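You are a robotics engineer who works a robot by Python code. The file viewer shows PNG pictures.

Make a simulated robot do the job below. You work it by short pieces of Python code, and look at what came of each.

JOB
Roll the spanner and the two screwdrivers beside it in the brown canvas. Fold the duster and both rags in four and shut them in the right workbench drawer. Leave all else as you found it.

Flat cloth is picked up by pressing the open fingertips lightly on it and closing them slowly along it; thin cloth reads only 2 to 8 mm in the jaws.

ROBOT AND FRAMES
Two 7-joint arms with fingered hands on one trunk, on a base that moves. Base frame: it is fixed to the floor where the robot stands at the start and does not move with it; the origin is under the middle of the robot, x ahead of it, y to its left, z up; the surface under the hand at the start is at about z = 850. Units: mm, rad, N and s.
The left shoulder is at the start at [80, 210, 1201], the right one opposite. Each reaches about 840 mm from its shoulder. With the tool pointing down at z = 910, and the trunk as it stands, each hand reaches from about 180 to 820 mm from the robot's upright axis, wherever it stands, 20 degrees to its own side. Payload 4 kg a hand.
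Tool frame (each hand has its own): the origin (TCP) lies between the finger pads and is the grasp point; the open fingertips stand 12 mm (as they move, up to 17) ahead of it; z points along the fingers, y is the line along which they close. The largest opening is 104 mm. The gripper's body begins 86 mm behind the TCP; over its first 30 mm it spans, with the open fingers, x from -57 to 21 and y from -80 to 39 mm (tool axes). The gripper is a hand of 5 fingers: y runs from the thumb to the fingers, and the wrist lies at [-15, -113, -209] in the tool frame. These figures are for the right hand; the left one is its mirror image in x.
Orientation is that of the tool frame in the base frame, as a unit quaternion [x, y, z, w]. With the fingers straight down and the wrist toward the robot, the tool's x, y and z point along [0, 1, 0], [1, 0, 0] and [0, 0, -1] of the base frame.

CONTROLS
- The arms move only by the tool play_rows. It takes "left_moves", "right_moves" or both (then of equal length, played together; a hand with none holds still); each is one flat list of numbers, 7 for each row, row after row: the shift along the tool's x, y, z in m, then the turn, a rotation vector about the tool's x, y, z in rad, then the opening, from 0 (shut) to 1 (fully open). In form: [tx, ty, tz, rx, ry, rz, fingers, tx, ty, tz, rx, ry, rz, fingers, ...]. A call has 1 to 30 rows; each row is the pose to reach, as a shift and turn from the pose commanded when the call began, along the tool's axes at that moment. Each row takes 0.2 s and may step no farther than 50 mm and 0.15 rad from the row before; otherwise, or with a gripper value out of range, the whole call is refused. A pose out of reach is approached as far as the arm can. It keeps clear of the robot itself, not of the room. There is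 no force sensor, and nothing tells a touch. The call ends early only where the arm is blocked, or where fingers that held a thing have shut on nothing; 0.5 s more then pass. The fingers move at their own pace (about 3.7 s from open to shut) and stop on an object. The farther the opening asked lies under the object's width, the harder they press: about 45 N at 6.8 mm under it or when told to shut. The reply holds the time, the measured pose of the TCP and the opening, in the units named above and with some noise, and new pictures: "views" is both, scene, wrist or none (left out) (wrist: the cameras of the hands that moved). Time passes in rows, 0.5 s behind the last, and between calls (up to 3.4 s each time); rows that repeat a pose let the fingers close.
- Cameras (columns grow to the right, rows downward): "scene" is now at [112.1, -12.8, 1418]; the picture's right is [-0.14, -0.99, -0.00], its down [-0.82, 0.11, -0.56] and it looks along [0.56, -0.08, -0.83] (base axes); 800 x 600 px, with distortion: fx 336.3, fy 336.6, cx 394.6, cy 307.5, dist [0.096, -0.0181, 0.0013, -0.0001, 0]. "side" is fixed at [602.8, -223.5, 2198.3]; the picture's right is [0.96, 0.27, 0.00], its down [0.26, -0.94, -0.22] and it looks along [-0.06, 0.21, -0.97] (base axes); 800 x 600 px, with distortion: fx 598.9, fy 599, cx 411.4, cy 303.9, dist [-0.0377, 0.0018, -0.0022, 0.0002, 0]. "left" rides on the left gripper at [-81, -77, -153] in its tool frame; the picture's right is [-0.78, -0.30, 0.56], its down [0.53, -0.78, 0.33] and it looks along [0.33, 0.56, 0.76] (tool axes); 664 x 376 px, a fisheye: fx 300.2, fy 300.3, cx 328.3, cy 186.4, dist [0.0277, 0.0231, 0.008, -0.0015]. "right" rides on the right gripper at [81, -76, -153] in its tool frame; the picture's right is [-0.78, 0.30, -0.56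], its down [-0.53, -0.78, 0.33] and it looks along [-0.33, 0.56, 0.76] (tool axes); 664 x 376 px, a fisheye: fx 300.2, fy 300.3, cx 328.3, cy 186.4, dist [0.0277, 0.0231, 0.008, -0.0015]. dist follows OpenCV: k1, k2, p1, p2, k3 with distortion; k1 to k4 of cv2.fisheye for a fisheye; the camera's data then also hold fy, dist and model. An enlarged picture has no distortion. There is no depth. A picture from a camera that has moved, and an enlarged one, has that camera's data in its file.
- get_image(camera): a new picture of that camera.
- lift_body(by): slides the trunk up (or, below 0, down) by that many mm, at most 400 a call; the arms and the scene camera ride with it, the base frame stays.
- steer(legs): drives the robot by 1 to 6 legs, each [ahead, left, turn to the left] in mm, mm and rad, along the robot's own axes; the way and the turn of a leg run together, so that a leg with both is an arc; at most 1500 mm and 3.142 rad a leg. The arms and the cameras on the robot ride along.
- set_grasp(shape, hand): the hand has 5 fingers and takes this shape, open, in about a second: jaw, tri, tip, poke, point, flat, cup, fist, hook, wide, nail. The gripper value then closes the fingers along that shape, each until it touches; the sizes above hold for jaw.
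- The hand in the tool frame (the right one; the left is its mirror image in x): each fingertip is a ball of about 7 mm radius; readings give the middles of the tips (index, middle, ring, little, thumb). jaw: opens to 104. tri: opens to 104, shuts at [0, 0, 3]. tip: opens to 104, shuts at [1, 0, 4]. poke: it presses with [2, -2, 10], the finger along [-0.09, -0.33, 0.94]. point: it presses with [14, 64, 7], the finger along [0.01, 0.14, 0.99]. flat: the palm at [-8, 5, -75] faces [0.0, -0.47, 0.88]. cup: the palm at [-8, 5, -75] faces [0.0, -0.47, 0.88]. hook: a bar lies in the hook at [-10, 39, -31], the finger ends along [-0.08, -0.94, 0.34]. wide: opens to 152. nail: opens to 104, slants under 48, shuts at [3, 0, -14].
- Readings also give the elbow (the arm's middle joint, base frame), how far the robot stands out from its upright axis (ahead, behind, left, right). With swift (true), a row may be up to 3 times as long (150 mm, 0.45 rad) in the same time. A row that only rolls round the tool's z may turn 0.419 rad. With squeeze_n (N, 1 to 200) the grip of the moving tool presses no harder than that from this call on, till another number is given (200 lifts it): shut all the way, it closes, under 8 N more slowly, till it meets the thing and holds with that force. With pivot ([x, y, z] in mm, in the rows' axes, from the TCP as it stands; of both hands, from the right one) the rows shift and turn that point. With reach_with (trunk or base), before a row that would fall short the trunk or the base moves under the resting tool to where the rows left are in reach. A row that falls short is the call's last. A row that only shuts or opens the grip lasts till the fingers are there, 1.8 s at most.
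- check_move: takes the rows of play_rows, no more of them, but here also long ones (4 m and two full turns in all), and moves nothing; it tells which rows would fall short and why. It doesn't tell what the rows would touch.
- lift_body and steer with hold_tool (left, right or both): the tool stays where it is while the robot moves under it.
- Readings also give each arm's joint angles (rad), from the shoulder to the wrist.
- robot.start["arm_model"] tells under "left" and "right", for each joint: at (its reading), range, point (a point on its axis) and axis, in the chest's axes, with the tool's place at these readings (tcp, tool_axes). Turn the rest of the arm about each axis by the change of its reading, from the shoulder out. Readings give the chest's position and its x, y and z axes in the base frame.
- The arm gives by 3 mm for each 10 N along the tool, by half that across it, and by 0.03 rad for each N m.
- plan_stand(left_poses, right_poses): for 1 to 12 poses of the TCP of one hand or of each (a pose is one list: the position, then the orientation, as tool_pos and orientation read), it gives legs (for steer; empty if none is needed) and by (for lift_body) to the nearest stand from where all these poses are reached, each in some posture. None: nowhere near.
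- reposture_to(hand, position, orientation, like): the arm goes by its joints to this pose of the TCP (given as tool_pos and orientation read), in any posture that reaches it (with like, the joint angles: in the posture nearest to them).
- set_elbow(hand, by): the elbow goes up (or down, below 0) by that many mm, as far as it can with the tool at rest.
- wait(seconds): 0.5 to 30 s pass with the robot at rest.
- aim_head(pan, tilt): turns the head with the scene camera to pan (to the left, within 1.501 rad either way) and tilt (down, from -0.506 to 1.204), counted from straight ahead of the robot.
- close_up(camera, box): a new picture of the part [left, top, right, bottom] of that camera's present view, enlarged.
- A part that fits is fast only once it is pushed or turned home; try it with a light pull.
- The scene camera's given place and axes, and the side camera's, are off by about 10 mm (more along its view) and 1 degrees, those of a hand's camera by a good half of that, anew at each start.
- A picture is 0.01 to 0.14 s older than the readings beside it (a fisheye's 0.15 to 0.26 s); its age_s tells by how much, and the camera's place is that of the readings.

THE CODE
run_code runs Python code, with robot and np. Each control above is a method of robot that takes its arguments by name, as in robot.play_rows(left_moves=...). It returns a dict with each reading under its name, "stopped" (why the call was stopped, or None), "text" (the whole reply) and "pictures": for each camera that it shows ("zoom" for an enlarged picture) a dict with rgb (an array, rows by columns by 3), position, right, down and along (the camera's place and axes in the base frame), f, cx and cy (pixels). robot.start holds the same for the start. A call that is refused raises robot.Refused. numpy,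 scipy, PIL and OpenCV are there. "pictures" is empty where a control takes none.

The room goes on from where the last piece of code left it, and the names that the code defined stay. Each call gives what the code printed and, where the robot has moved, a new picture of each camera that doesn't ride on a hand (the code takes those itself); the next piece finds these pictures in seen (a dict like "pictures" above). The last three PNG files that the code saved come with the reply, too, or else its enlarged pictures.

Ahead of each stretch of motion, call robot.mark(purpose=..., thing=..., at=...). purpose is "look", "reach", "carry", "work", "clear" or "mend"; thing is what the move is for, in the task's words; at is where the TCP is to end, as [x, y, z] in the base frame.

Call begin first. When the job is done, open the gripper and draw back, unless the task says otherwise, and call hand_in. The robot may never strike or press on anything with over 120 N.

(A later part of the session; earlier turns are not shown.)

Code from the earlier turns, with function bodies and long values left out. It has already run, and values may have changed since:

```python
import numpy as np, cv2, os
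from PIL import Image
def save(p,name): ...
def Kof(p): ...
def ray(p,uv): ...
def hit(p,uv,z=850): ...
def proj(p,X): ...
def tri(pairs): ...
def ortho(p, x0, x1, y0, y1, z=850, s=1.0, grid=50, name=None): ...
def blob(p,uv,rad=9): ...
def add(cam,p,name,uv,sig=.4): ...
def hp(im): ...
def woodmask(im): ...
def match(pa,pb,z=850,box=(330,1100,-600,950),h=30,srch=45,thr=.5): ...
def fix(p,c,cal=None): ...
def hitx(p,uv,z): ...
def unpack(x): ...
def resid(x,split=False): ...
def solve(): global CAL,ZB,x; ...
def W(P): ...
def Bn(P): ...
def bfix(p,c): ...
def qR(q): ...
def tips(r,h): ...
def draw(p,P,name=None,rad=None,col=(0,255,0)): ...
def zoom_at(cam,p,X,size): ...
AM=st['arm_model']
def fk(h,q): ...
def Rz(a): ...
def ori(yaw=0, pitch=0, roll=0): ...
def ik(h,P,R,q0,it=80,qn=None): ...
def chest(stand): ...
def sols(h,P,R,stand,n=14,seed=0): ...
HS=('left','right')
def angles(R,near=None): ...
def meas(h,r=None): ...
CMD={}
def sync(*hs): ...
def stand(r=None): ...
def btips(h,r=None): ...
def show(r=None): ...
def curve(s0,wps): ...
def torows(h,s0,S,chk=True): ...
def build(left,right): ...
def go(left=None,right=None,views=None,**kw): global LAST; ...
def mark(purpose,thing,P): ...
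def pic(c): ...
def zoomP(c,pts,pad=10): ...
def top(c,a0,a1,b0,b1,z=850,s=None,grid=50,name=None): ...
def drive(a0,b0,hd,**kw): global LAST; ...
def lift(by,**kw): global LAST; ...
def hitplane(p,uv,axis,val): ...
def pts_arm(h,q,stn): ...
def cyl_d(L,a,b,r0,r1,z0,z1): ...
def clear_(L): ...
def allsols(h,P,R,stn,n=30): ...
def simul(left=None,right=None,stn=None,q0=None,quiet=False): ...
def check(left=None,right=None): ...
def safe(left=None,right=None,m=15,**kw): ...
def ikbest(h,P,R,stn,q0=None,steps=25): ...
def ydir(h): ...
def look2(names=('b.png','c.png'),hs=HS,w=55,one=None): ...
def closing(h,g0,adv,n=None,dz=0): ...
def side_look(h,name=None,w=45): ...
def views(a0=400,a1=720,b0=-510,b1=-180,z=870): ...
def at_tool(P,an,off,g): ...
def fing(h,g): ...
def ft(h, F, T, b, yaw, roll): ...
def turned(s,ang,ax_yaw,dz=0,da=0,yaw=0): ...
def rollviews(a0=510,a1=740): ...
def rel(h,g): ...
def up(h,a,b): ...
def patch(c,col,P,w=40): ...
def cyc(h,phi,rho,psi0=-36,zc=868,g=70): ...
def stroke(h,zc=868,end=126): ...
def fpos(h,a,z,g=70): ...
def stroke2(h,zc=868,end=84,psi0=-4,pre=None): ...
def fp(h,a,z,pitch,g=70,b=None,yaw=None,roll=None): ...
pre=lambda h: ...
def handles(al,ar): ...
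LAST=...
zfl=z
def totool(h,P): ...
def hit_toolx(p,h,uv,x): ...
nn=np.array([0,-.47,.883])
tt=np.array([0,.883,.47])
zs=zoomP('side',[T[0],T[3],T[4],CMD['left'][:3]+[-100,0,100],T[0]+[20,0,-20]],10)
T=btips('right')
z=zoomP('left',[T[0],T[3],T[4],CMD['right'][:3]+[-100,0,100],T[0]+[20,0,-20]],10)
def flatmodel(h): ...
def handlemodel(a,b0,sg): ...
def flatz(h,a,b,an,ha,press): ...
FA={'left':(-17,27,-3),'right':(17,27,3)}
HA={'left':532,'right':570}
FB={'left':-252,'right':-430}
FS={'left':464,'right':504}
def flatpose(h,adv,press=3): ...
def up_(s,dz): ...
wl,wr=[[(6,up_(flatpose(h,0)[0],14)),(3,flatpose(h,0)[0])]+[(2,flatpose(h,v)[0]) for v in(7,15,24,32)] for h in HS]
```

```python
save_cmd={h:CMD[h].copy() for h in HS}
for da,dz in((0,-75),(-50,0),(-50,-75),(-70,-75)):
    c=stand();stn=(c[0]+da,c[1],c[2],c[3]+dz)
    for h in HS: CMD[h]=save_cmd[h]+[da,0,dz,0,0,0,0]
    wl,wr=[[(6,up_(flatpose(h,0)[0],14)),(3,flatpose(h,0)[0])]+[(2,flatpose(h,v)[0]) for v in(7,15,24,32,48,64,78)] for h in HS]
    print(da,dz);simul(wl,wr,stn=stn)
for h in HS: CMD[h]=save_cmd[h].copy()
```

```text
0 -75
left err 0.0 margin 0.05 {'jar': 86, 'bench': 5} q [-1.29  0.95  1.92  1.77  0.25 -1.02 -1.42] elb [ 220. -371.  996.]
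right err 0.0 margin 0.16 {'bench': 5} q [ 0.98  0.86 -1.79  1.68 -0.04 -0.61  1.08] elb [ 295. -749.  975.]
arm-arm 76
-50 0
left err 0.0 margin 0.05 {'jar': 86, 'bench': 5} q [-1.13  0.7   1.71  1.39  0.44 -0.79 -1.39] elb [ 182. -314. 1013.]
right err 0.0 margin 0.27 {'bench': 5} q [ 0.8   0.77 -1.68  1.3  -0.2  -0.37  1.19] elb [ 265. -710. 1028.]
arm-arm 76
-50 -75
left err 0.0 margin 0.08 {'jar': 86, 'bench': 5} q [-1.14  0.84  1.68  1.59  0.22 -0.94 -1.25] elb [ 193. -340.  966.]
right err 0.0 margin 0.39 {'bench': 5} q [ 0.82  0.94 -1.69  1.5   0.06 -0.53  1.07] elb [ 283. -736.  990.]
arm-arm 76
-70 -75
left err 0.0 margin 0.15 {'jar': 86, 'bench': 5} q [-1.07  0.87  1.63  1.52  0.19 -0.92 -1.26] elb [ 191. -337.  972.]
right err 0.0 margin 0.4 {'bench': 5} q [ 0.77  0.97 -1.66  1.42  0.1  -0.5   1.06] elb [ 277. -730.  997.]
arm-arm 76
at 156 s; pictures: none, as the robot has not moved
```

```python
mark('work','brown canvas',flatpose('left',78)[0])
lift(-70)
print(btips('left'),btips('right'))
wl,wr=[[(4,up_(flatpose(h,0)[0],14)),(3,flatpose(h,0)[0])]+[(2,flatpose(h,v)[0]) for v in(7,15,24,32)] for h in HS]
safe(wl,wr,m=0)
rollviews(470,720)
```

```text
t 157.9 stopped None stand [  89.2 -344.8    2.1 1170.8]
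  left cmd [ 499.3 -239.6  856.   -16.8   20.    -0.9  104. ] meas [ 499.3 -239.6  856.   -16.8   20.    -0.9    0. ] elb [ 114. -376. 1003.] q [-1.72  0.94  2.16  2.2   0.19 -1.11 -1.24]
  right cmd [ 514.9 -441.7  855.4   16.7   19.8    1.1  104. ] meas [ 514.9 -441.7  855.4   16.7   19.8    1.1   96.1] elb [ 221. -780.  982.] q [ 1.33  0.85 -2.13  2.19 -0.1  -0.97  1.03]
[[ 573.81 -273.55  908.24]
 [ 591.95 -255.35  911.  ]
 [ 588.85 -231.78  911.02]
 [ 571.44 -204.16  915.33]
 [ 522.65 -287.53  919.71]] [[ 590.31 -406.93  911.34]
 [ 607.46 -425.79  909.1 ]
 [ 603.79 -448.91  910.43]
 [ 588.6  -478.12  913.89]
 [ 539.09 -392.79  920.57]]
left err 0.0 margin 0.05 {'jar': 118, 'bench': 5} q [-1.62  0.95  2.26  1.99  0.48 -1.05 -1.54] elb [ 142. -381. 1006.]
right err 0.0 margin 0.14 {'bench': 5} q [ 1.33  0.75 -2.13  1.92 -0.3  -0.67  1.13] elb [ 216. -758.  959.]
arm-arm 76
15 rows in reach
["left joints allow a turn about the tool's z of: [1.745, -0.873]", "right joints allow a turn about the tool's z of: [1.396, -5.585]"]
t 161.3 stopped None stand [  88.9 -344.7    2.1 1170. ]
  left cmd [ 528.  -252.   816.6  -17.    27.    -3.   104. ] meas [ 527.9 -252.8  816.   -17.2   27.    -3.1    0. ] elb [ 167. -396. 1028.] q [-1.52  1.03  2.3   2.    0.47 -1.11 -1.66]
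  right cmd [ 568.  -430.   816.2   17.    27.     3.   104. ] meas [ 567.5 -429.4  817.2   17.3   27.5    3.    96.1] elb [ 215. -759.  956.] q [ 1.33  0.74 -2.13  1.93 -0.31 -0.66  1.13]
[[ 596.38 -284.79  882.89]
 [ 613.78 -266.22  881.54]
 [ 543.03 -297.85  885.46]] [[ 634.89 -397.12  883.87]
 [ 652.69 -415.45  882.45]
 [ 581.66 -383.98  887.43]]
at 161 s; pictures: scene, side, a.png, b.png, c.png
```

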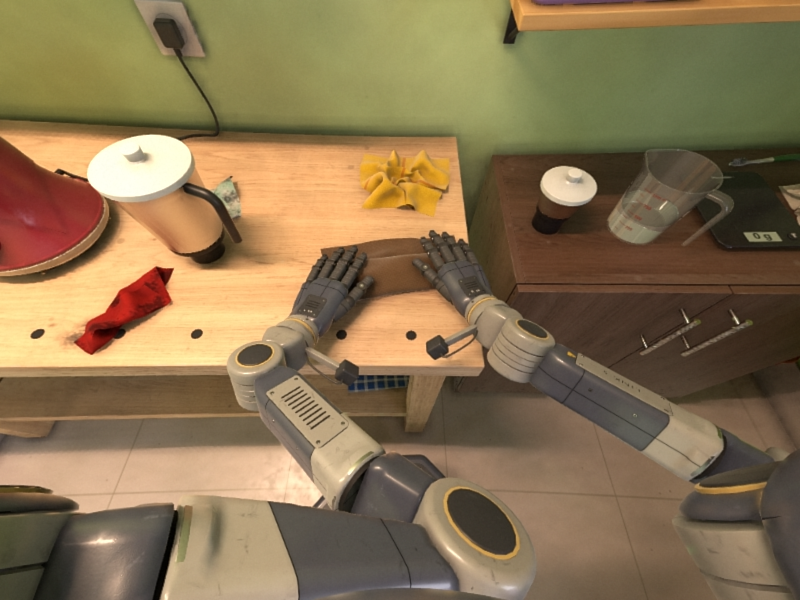

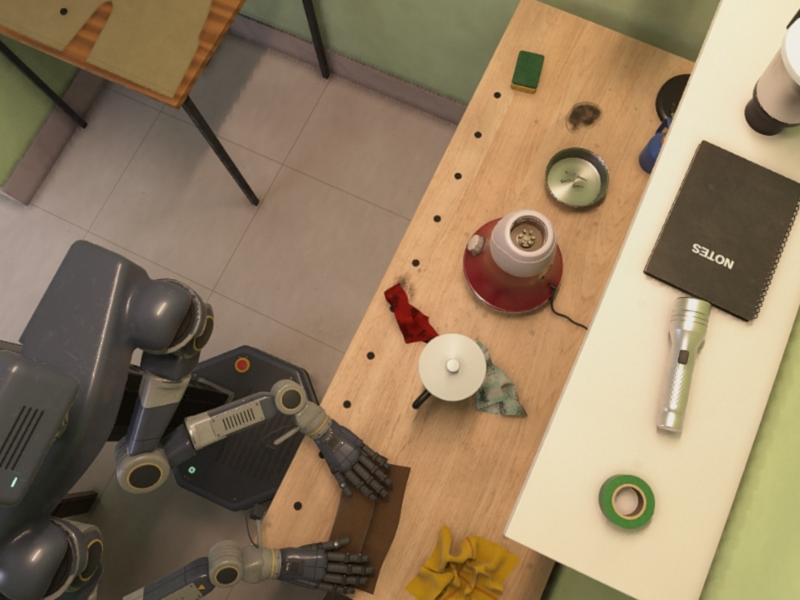

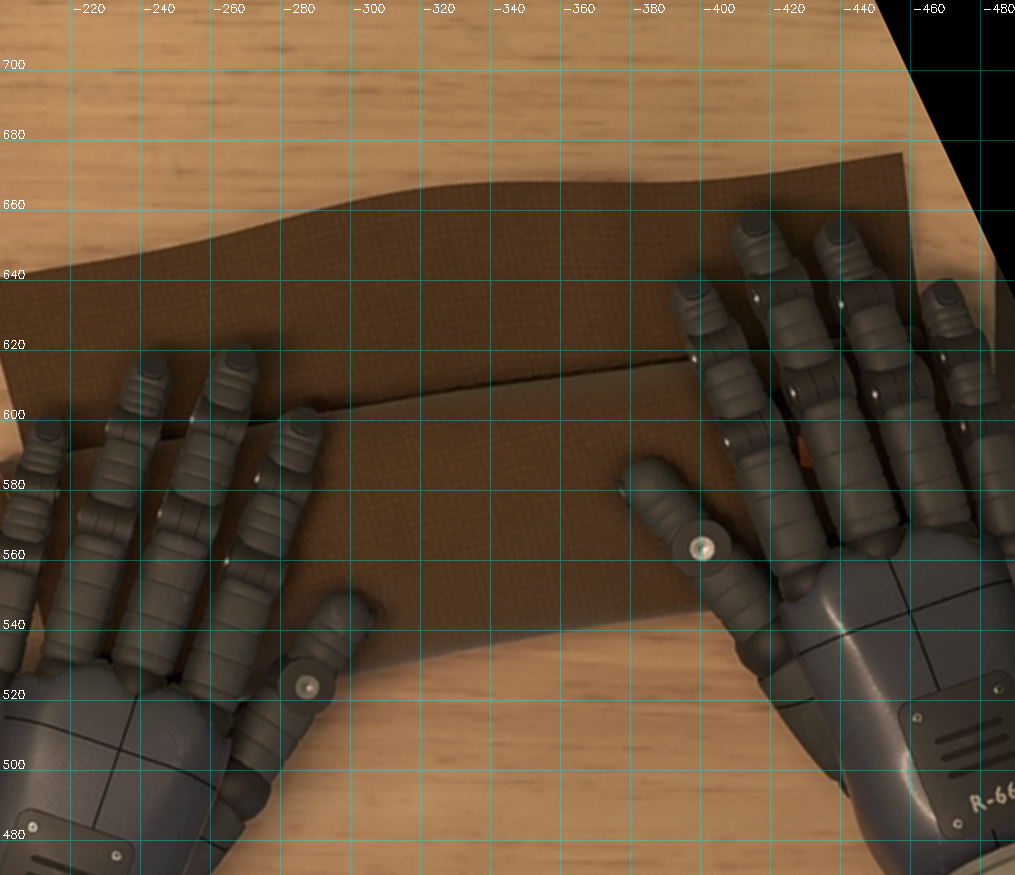

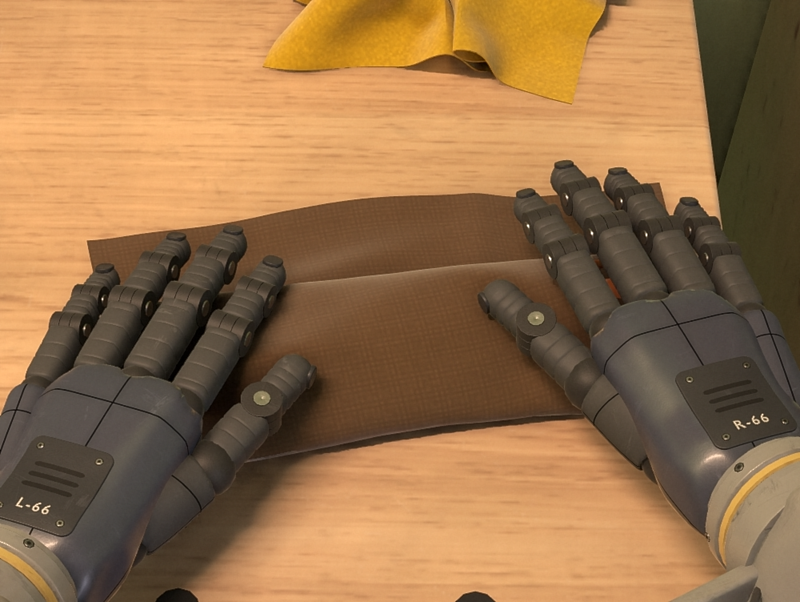

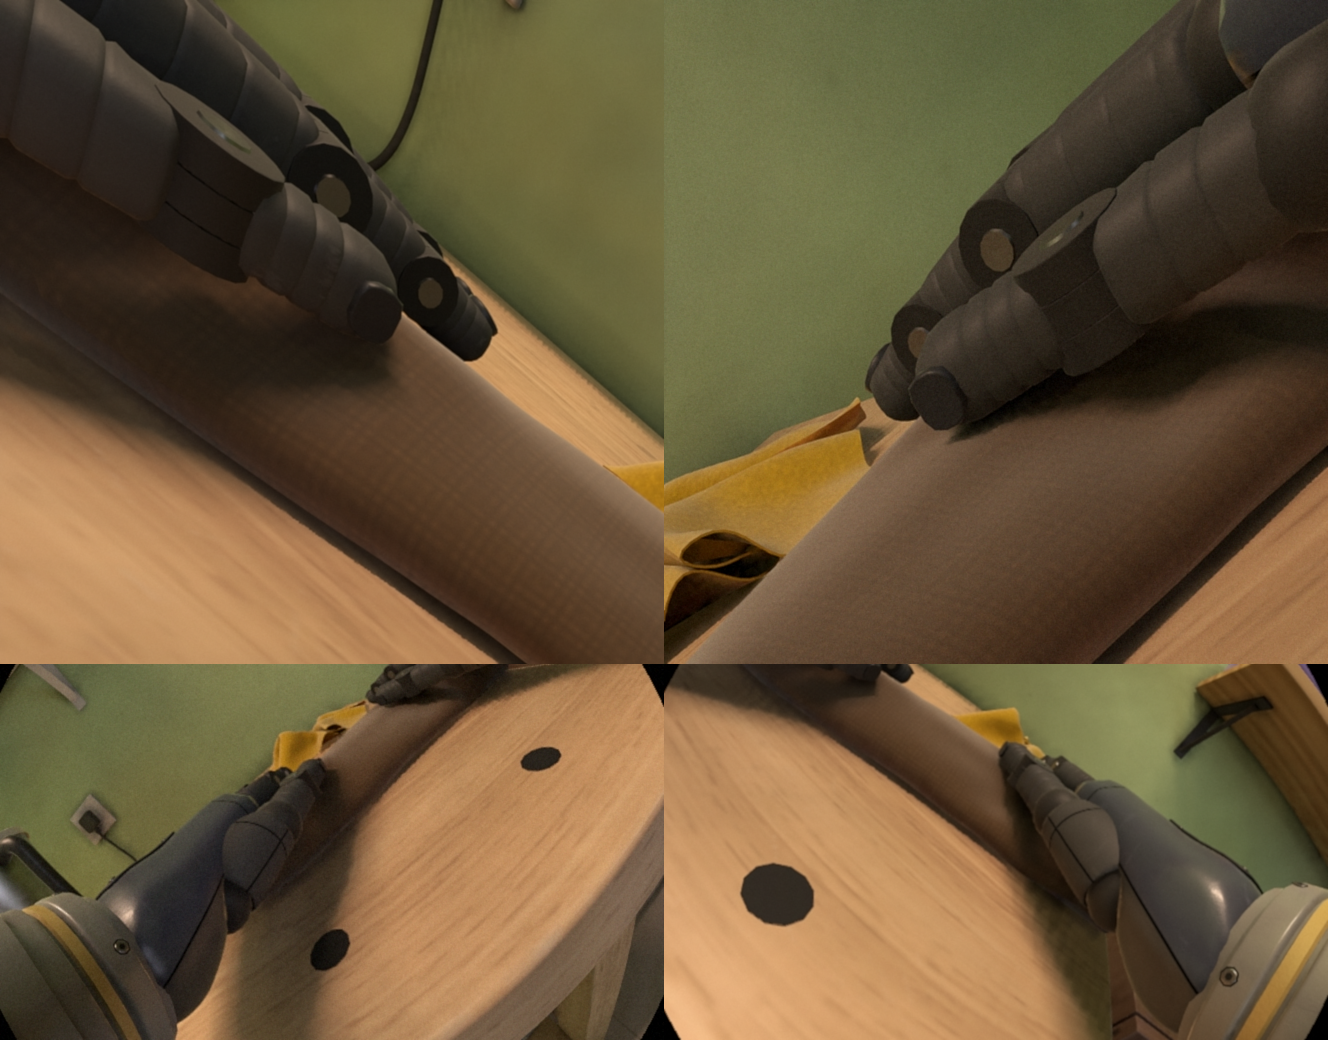

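```python
mark('mend','brown canvas',[510,-245,925])
safe([(3,[524,-252,845,-17,25,-3]),(5,[510,-240,922,-8,8,-4])],[(3,[564,-430,845,17,25,3]),(5,[550,-428,922,20,8,4])],m=0)
for h in HS:
    LAST=robot.set_grasp(shape='tri',hand=h);CMD[h][6]=104
show()
handles(545,591)
rollviews(470,720)
```

```text
left err 0.0 margin 0.29 {'jar': 109, 'bench': 13} q [-1.42  1.52  1.83  2.22 -0.6  -1.1  -1.24] elb [ 196. -428. 1161.]
right err 0.0 margin 0.45 {'bench': 13} q [ 0.95  1.21 -1.63  2.1   0.67 -1.13  0.94] elb [ 330. -785. 1067.]
arm-arm 13
8 rows in reach
["left joints allow a turn about the tool's z of: [2.094, 0.0]", "right joints allow a turn about the tool's z of: [1.92, -0.175]"]
t 163.4 stopped None stand [  89.9 -344.9    2.1 1170.7]
  left cmd [ 510. -240.  922.   -8.    8.   -4.  104.] meas [ 509.8 -240.2  921.9   -8.2    7.8   -3.8    0. ] elb [ 196. -429. 1155.] q [-1.42  1.5   1.83  2.23 -0.59 -1.12 -1.24]
  right cmd [ 550. -428.  922.   20.    8.    4.  104.] meas [ 549.5 -428.4  921.6   20.1    8.2    4.1   96.1] elb [ 329. -786. 1064.] q [ 0.95  1.2  -1.63  2.11  0.66 -1.14  0.94]
t 165.2 stopped None stand [  90.  -344.9    2.1 1170.7]
  left cmd [ 510. -240.  922.   -8.    8.   -4.  104.] meas [ 510.1 -240.5  921.7   -8.3    7.9   -3.8   97.5] elb [ 196. -429. 1155.] q [-1.42  1.5   1.83  2.23 -0.58 -1.12 -1.24]
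  right cmd [ 550. -428.  922.   20.    8.    4.  104.] meas [ 549.6 -428.   921.5   20.1    8.3    4.2   97.5] elb [ 329. -786. 1064.] q [ 0.95  1.2  -1.63  2.11  0.65 -1.14  0.94]
y [None, None, None, None]
o [(array([ 590.3, -430.8,  884. ]), 3042), (array([ 591.1, -433.1,  884. ]), 5144), (array([ 591.5, -433.2,  884. ]), 1424), (array([ 600. , -430.6,  884. ]), 2919)]
[[ 567.16 -258.52  927.29]
 [ 570.34 -241.12  924.87]
 [ 451.7  -231.83  912.61]] [[ 601.55 -398.8   928.47]
 [ 608.86 -415.35  925.9 ]
 [ 498.07 -440.75  910.66]]
at 169 s; pictures: scene, side, a.png, b.png, c.png
```

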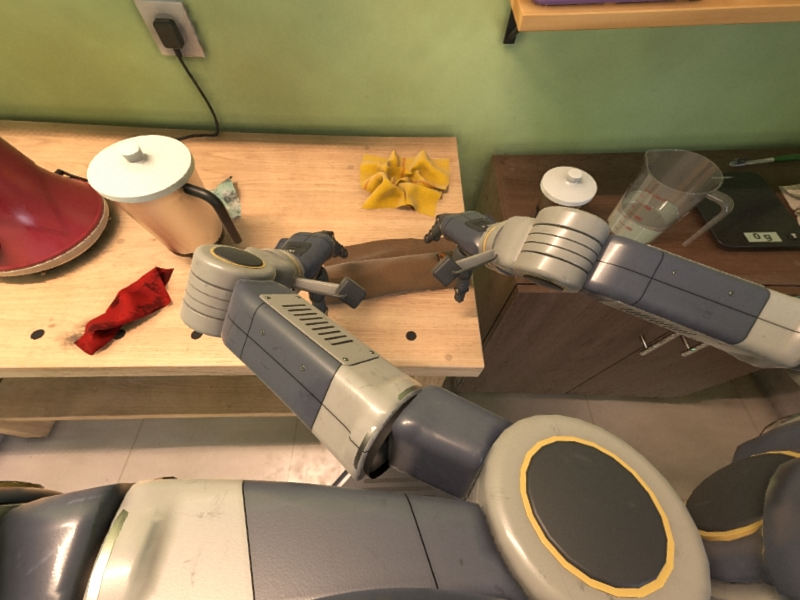

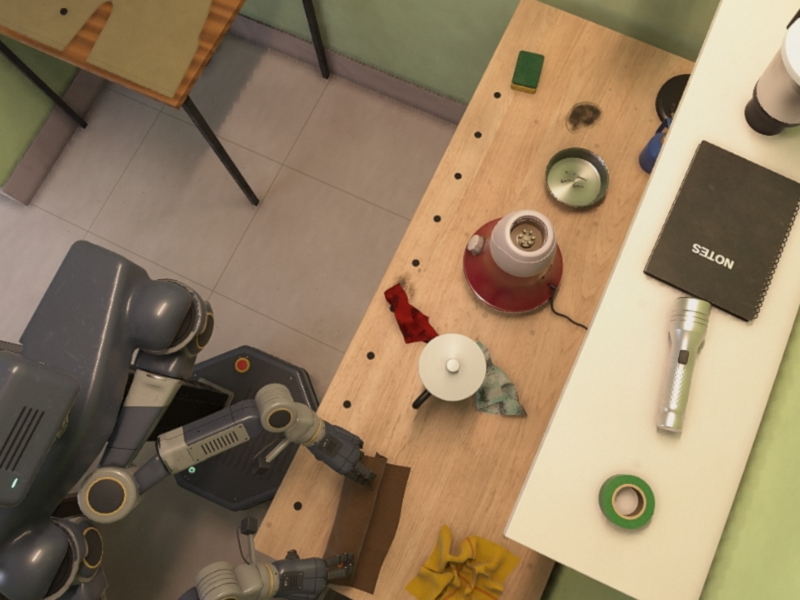

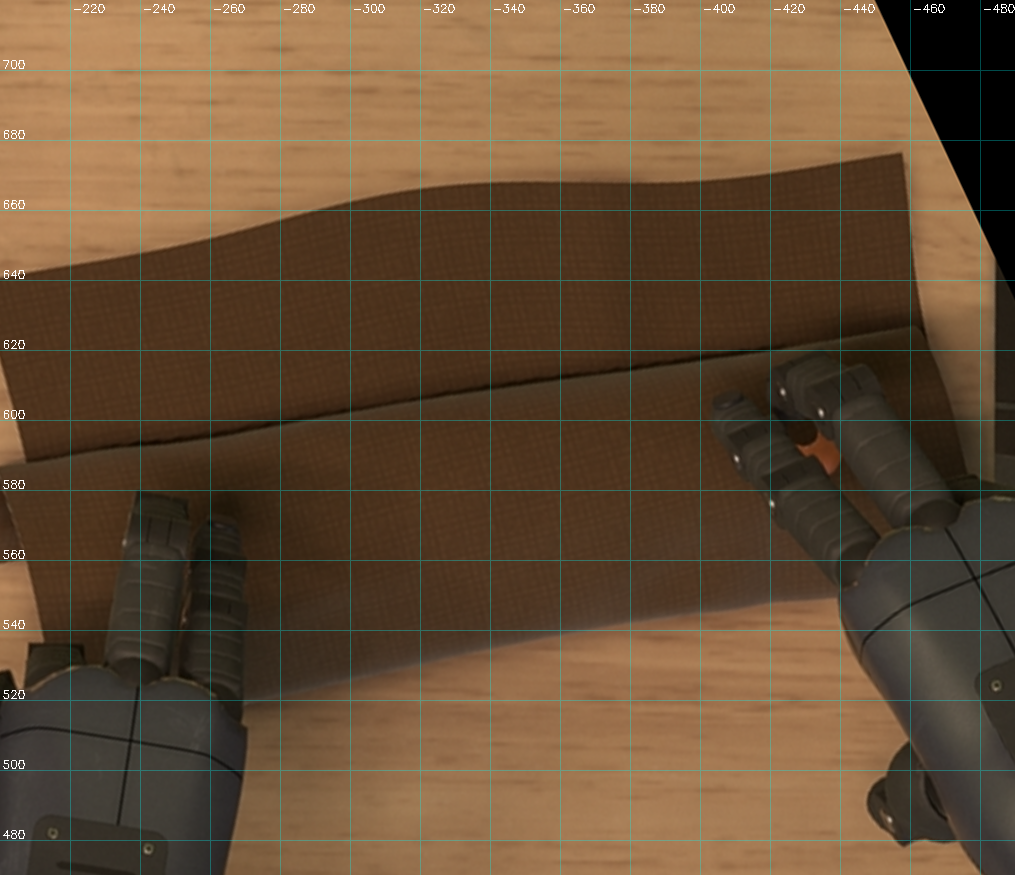

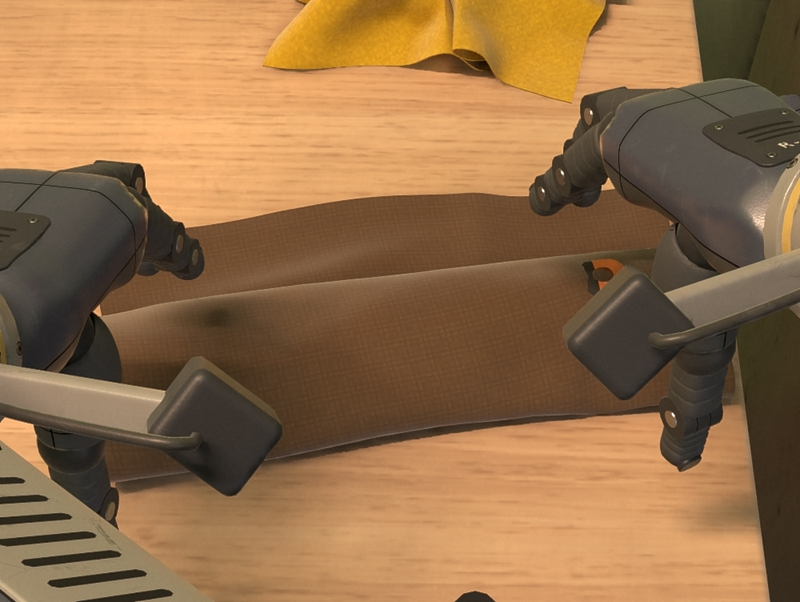

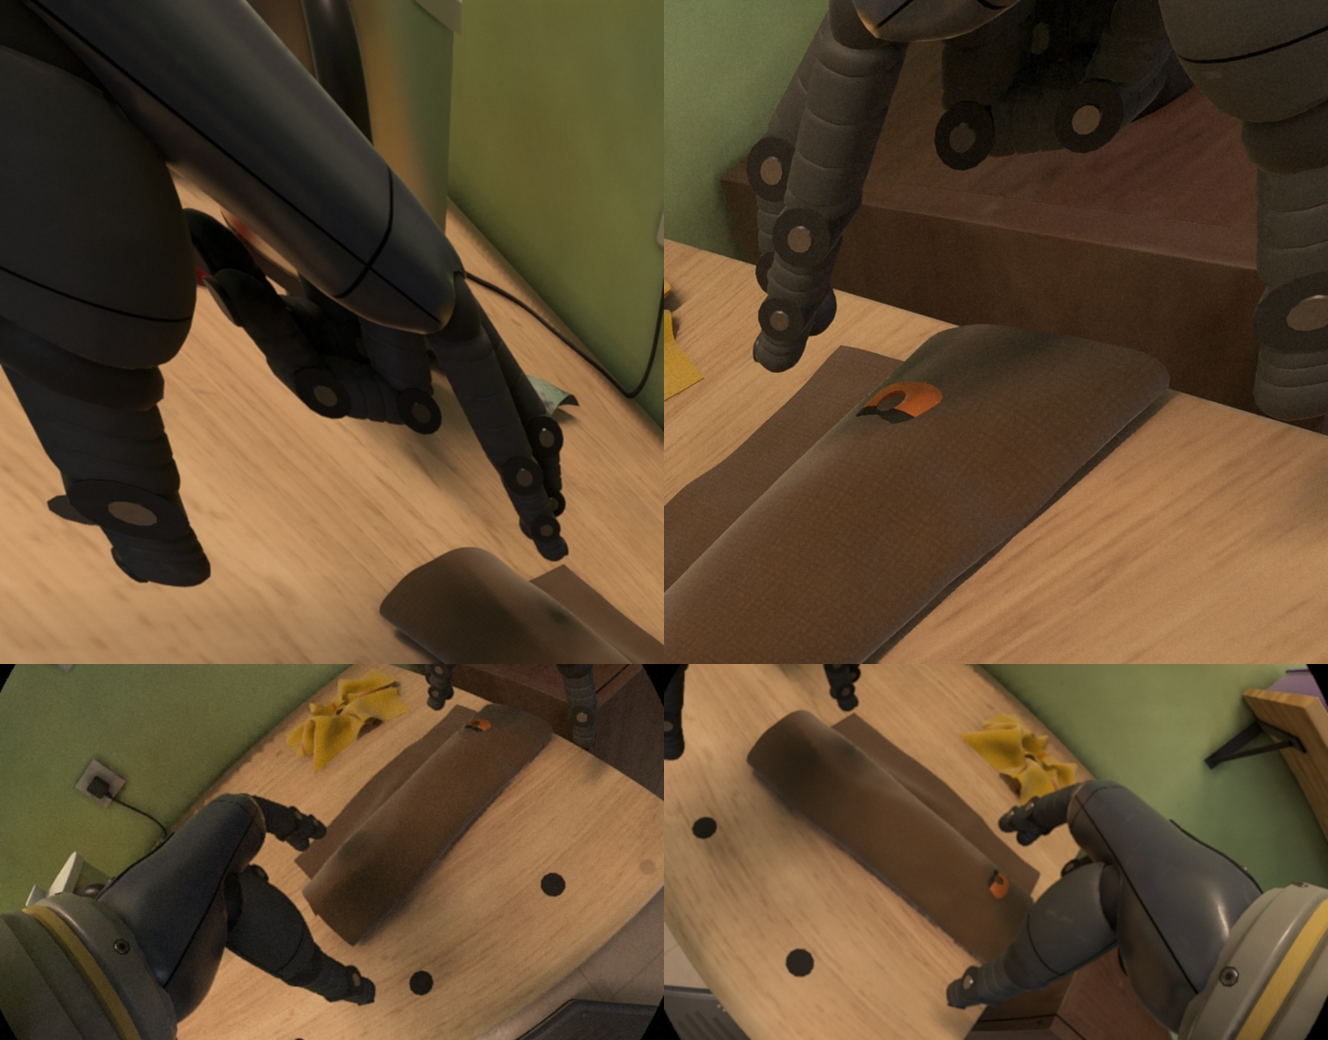

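```python
rollviews(490,760)
```

```text
[[ 567.16 -258.52  927.29]
 [ 570.34 -241.12  924.87]
 [ 451.7  -231.83  912.61]] [[ 601.55 -398.8   928.47]
 [ 608.86 -415.35  925.9 ]
 [ 498.07 -440.75  910.66]]
at 173 s; pictures: a.png, b.png, c.png
```

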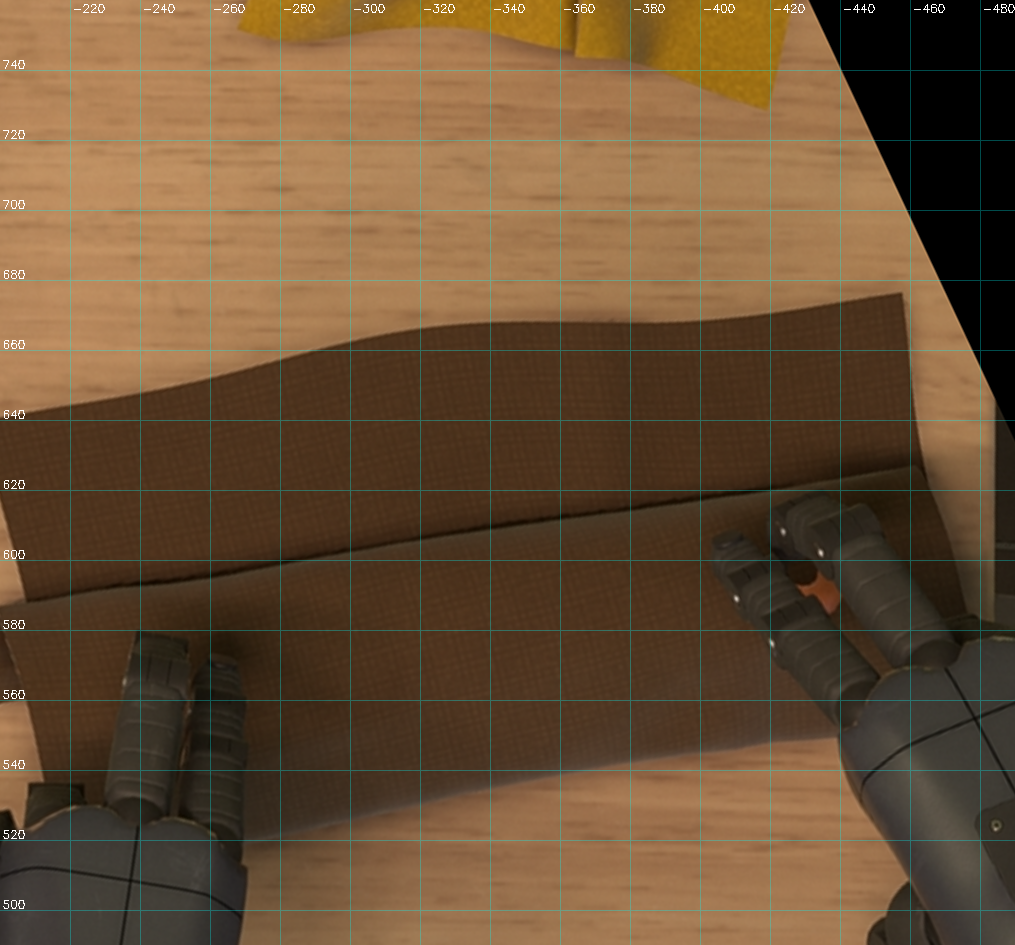

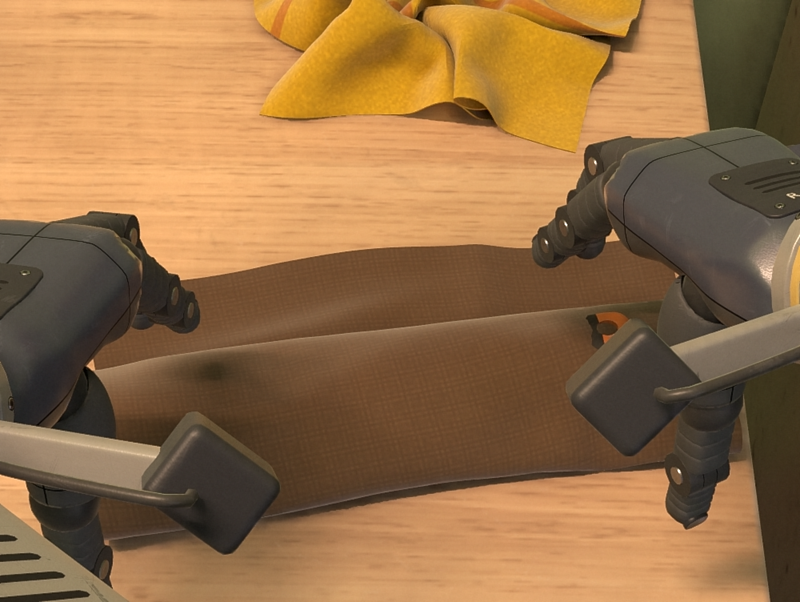

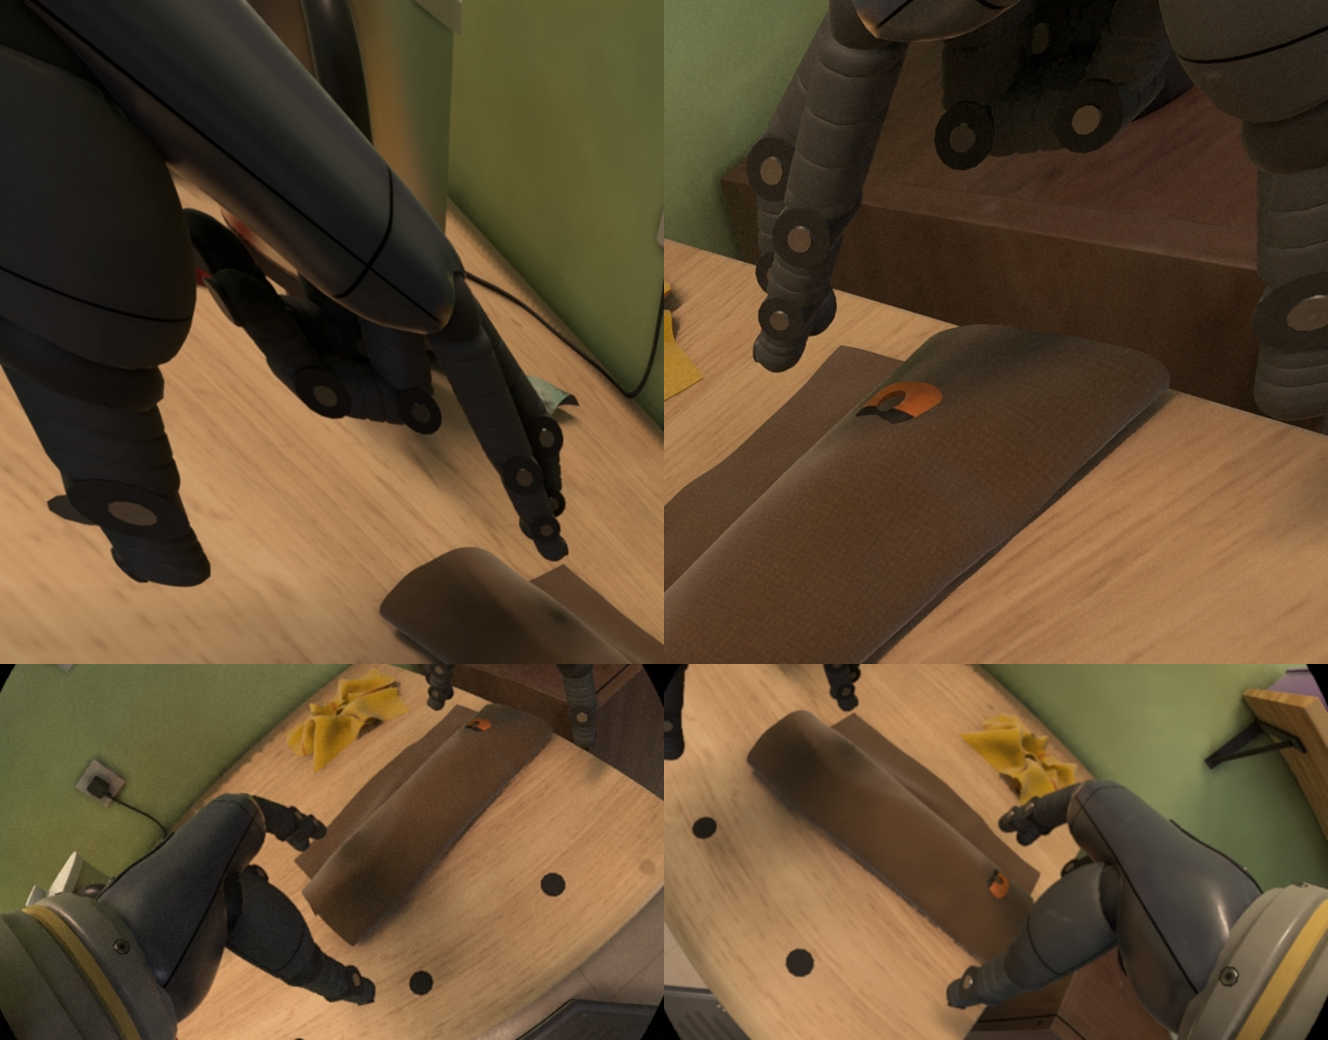

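```python
for h in HS: print(np.round(AM[h]['range'],2).tolist())
show()
```

```text
[[-1.87, 1.87], [-1.15, 2.16], [-2.57, 2.57], [0.03, 2.57], [-2.86, 2.86], [-2.01, 2.01], [-3.0, 3.0]]
[[-1.87, 1.87], [-1.15, 2.16], [-2.57, 2.57], [0.03, 2.57], [-2.86, 2.86], [-2.01, 2.01], [-3.0, 3.0]]
t 165.2 stopped None stand [  90.  -344.9    2.1 1170.7]
  left cmd [ 510. -240.  922.   -8.    8.   -4.  104.] meas [ 510.1 -240.5  921.7   -8.3    7.9   -3.8   97.5] elb [ 196. -429. 1155.] q [-1.42  1.5   1.83  2.23 -0.58 -1.12 -1.24]
  right cmd [ 550. -428.  922.   20.    8.    4.  104.] meas [ 549.6 -428.   921.5   20.1    8.3    4.2   97.5] elb [ 329. -786. 1064.] q [ 0.95  1.2  -1.63  2.11  0.65 -1.14  0.94]
at 173 s; pictures: none, as the robot has not moved
```

```python
st=stand()
for dz in (0,70,140,210):
  for a0 in (90,):
    stn=(a0,st[1],st[2],st[3]+dz)
    for h,P,an in(('left',[540,-258,872],(-8,0,-4)),('right',[570,-425,872],(20,0,4))):
        q=np.array(LAST[h+'_joint angles']);o=[]
        for p in (20,0,-20,-35,-50,-60,-70):
            s=turned(list(P)+list(an)+[40],-p,6)
            m,q=ikbest(h,s[:3],ori(*s[3:6]),stn,q0=q,steps=10)
            c,Rc=chest(stn);el=fk(h,q)[2][3]@Rc.T+c
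            o.append((p,round(float(m),2)))
        print(dz,h,o,q.round(2),el.round(),np.round(s[3:6]))
```

```text
0 left [(20, 0.4), (0, 0.57), (-20, 0.69), (-35, 0.6), (-50, 0.48), (-60, 0.38), (-70, 0.25)] [-0.41  1.54  2.24  0.68 -1.95 -1.76 -0.21] [ 433. -256. 1173.] [-30. -66. -38.]
0 right [(20, 0.51), (0, 0.67), (-20, 0.8), (-35, 0.69), (-50, 0.57), (-60, 0.42), (-70, 0.21)] [ 0.06  1.43 -2.04  0.39  2.3  -1.8   0.12] [ 473. -575. 1138.] [ 42. -66.  38.]
70 left [(20, 0.33), (0, 0.55), (-20, 0.75), (-35, 0.67), (-50, 0.54), (-60, 0.44), (-70, 0.29)] [-0.37  1.32  2.08  0.49 -1.74 -1.72 -0.16] [ 432. -242. 1177.] [-30. -66. -38.]
70 right [(20, 0.58), (0, 0.78), (-20, 0.88), (-35, 0.78), (-50, 0.64), (-60, 0.47), (-70, -1.0)] [-0.07  1.24 -1.87  0.08  2.1  -1.79 -0.02] [ 462. -538. 1150.] [ 42. -66.  38.]
140 left [(20, 0.27), (0, 0.51), (-20, 0.75), (-35, 0.72), (-50, 0.59), (-60, 0.5), (-70, -1.0)] [-0.18  1.12  1.92  0.08 -1.59 -1.65  0.01] [ 427. -189. 1186.] [-30. -66. -38.]
140 right [(20, 0.46), (0, 0.88), (-20, 0.91), (-35, 0.85), (-50, 0.68), (-60, 0.25), (-70, -1.0)] [-0.07  1.13 -1.63  0.08  1.85 -1.66 -0.04] [ 448. -542. 1185.] [ 42. -66.  38.]
210 left [(20, 0.24), (0, 0.49), (-20, 0.76), (-35, 0.79), (-50, 0.61), (-60, 0.1), (-70, -1.0)] [-0.19  1.    1.48  0.08 -1.13 -1.52 -0.01] [ 406. -188. 1218.] [-30. -66. -38.]
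210 right [(20, 0.43), (0, 0.87), (-20, 0.98), (-35, 0.87), (-50, 0.36), (-60, -1.0), (-70, -1.0)] [-0.07  1.02 -1.25  0.08  1.45 -1.53 -0.06] [ 428. -543. 1219.] [ 42. -66.  38.]
at 173 s; pictures: none, as the robot has not moved
```

```python
def lin(s0,s1,n): return [np.array(s0,float)+(np.array(s1,float)-np.array(s0,float))*k/n for k in range(1,n+1)]
Lw=[(4,[553,-250,868,-8,6,-4,104]),(6,[561,-250,868,-8,10,-4,70]),(6,[568,-250,868,-8,15,-4,36]),(3,[568,-250,868,-8,15,-4,20]),(1,[568,-250,868,-8,15,-4,20])]
Rw=[(4,[582,-427,868,20,6,4,104]),(6,[586,-427,868,20,10,4,70]),(6,[589,-427,868,20,15,4,36]),(3,[589,-427,868,20,15,4,20]),(1,[589,-427,868,20,15,4,20])]
simul(Lw,Rw);check(Lw,Rw)
C,n=build(Lw,Rw)
for h in HS:
    for s in C[h][::2]:
        R=ori(*s[3:6]);g=max(s[6],36);print(h,s.round(1),(s[:3]+R@fing(h,g)).round(1),(s[:3]+R@[0,-g/2-7.5,2.5]).round(1))
```

```text
left err 0.0 margin 0.39 {'jar': 102, 'bench': 57} q [-1.36  1.29  1.96  2.   -0.24 -0.98 -1.29] elb [ 212. -417. 1096.]
right err 0.0 margin 0.5 {'bench': 57} q [ 1.01  1.03 -1.78  1.95  0.38 -0.89  0.92] elb [ 305. -776. 1021.]
arm-arm 17
20 rows in reach
left [ 519.3 -242.3  909.8   -8.     7.5   -4.   104. ] [ 578.1 -250.   913.7] [ 461.2 -234.3  899.5]
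left [ 545.9 -248.7  875.2   -8.     6.3   -4.   104. ] [ 604.7 -256.4  877.8] [ 487.6 -240.7  866.2]
left [ 555.2 -250.   868.    -8.     6.2   -4.    98.3] [ 611.2 -257.3  870.3] [ 499.6 -242.4  859.4]
left [ 557.9 -250.   868.    -8.     7.4   -4.    87. ] [ 608.4 -256.6  870.8] [ 508.2 -243.2  858.9]
left [ 559.9 -250.   868.    -8.     9.2   -4.    75.7] [ 604.7 -255.8  871.4] [ 515.9 -244.   858.3]
left [ 562.4 -250.   868.    -8.    10.9   -4.    64.3] [ 601.6 -255.   871.7] [ 524.3 -244.8  858.1]
left [ 565.4 -250.   868.    -8.    13.1   -4.    53. ] [ 599.  -254.2  871.9] [ 533.2 -245.6  857.9]
left [ 567.7 -250.   868.    -8.    14.7   -4.    41.7] [ 595.6 -253.4  871.4] [ 541.1 -246.4  858.4]
left [ 568.  -250.   868.    -8.    15.    -4.    30.7] [ 593.3 -253.   870.8] [ 544.2 -246.8  859. ]
left [ 568. -250.  868.   -8.   15.   -4.   20.] [ 593.3 -253.   870.8] [ 544.2 -246.8  859. ]
right [ 557.  -427.8  909.8   20.     7.5    4.   104. ] [ 612.9 -408.   913.7] [ 501.8 -447.7  899.5]
right [ 577.  -427.1  875.2   20.     6.3    4.   104. ] [ 633.  -407.3  877.8] [ 521.6 -447.1  866.2]
right [ 583.1 -427.   868.    20.     6.2    4.    98.3] [ 636.4 -408.2  870.3] [ 530.4 -446.   859.4]
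right [ 584.5 -427.   868.    20.     7.4    4.    87. ] [ 632.5 -410.1  870.8] [ 537.3 -444.   858.9]
right [ 585.5 -427.   868.    20.     9.2    4.    75.7] [ 628.1 -412.1  871.4] [ 543.7 -442.   858.3]
right [ 586.6 -427.   868.    20.    10.9    4.    64.3] [ 623.9 -414.   871.7] [ 550.4 -440.   858.1]
right [ 587.9 -427.   868.    20.    13.1    4.    53. ] [ 619.9 -415.9  871.9] [ 557.3 -438.   857.9]
right [ 588.9 -427.   868.    20.    14.7    4.    41.7] [ 615.5 -417.9  871.4] [ 563.6 -436.   858.4]
right [ 589.  -427.   868.    20.    15.     4.    30.7] [ 613.1 -418.8  870.8] [ 566.4 -435.   859. ]
right [ 589. -427.  868.   20.   15.    4.   20.] [ 613.1 -418.8  870.8] [ 566.4 -435.   859. ]
at 175 s; pictures: scene, side
```

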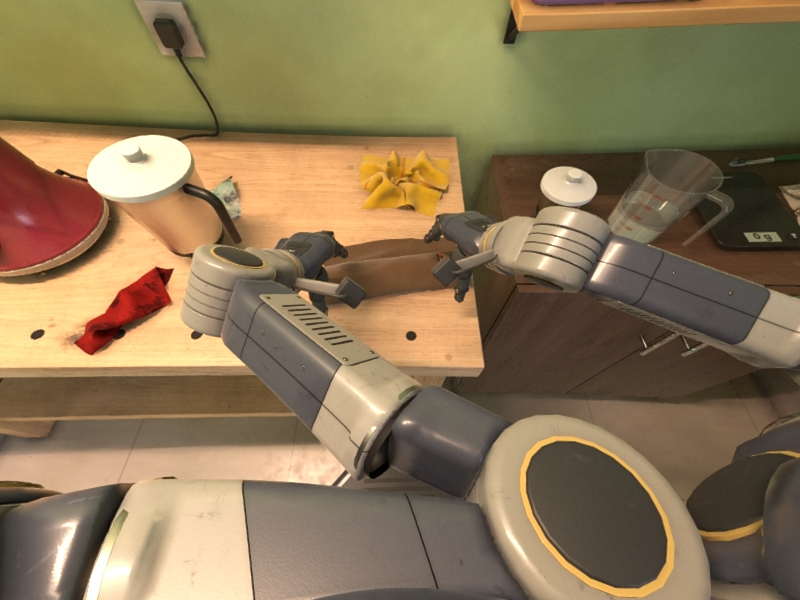

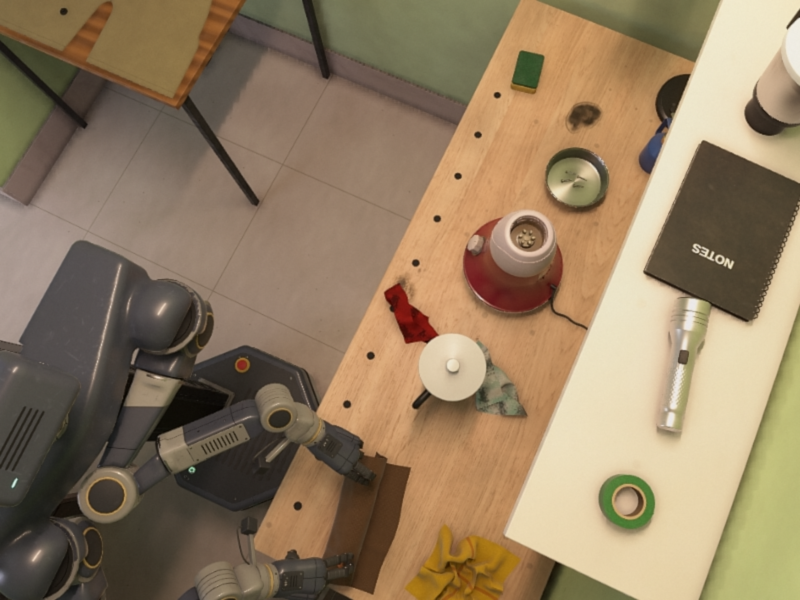

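```python
for w in Lw+Rw: w[1][2]=869
mark('work','brown canvas roll',[568,-250,869])
safe(Lw,Rw,squeeze_n=14)
rollviews(490,720)
```

```text
left err 0.0 margin 0.39 {'jar': 102, 'bench': 58} q [-1.36  1.29  1.96  2.   -0.24 -0.98 -1.29] elb [ 212. -417. 1097.]
right err 0.0 margin 0.5 {'bench': 58} q [ 1.01  1.03 -1.78  1.95  0.38 -0.89  0.92] elb [ 306. -776. 1022.]
arm-arm 17
20 rows in reach
["left joints allow a turn about the tool's z of: [1.396, -0.349]", "right joints allow a turn about the tool's z of: [1.396, -0.698]"]
t 180.3 stopped None stand [  89.6 -344.7    2.1 1170. ]
  left cmd [ 568. -250.  869.   -8.   15.   -4.   20.] meas [ 568.  -249.8  868.4   -7.8   14.9   -4.2   22.7] elb [ 214. -418. 1099.] q [-1.36  1.31  1.96  2.01 -0.23 -0.98 -1.3 ]
  right cmd [ 589. -427.  869.   20.   15.    4.   20.] meas [ 588.5 -427.   869.8   20.    15.1    3.9   35.4] elb [ 305. -776. 1020.] q [ 1.    1.03 -1.77  1.96  0.38 -0.9   0.92]
[[ 584.55 -260.67  869.67]
 [ 581.48 -243.79  869.07]
 [ 548.25 -250.1   861.67]] [[ 611.39 -409.76  873.11]
 [ 608.82 -428.08  870.74]
 [ 562.57 -433.89  859.54]]
at 181 s; pictures: scene, side, a.png, b.png, c.png
```

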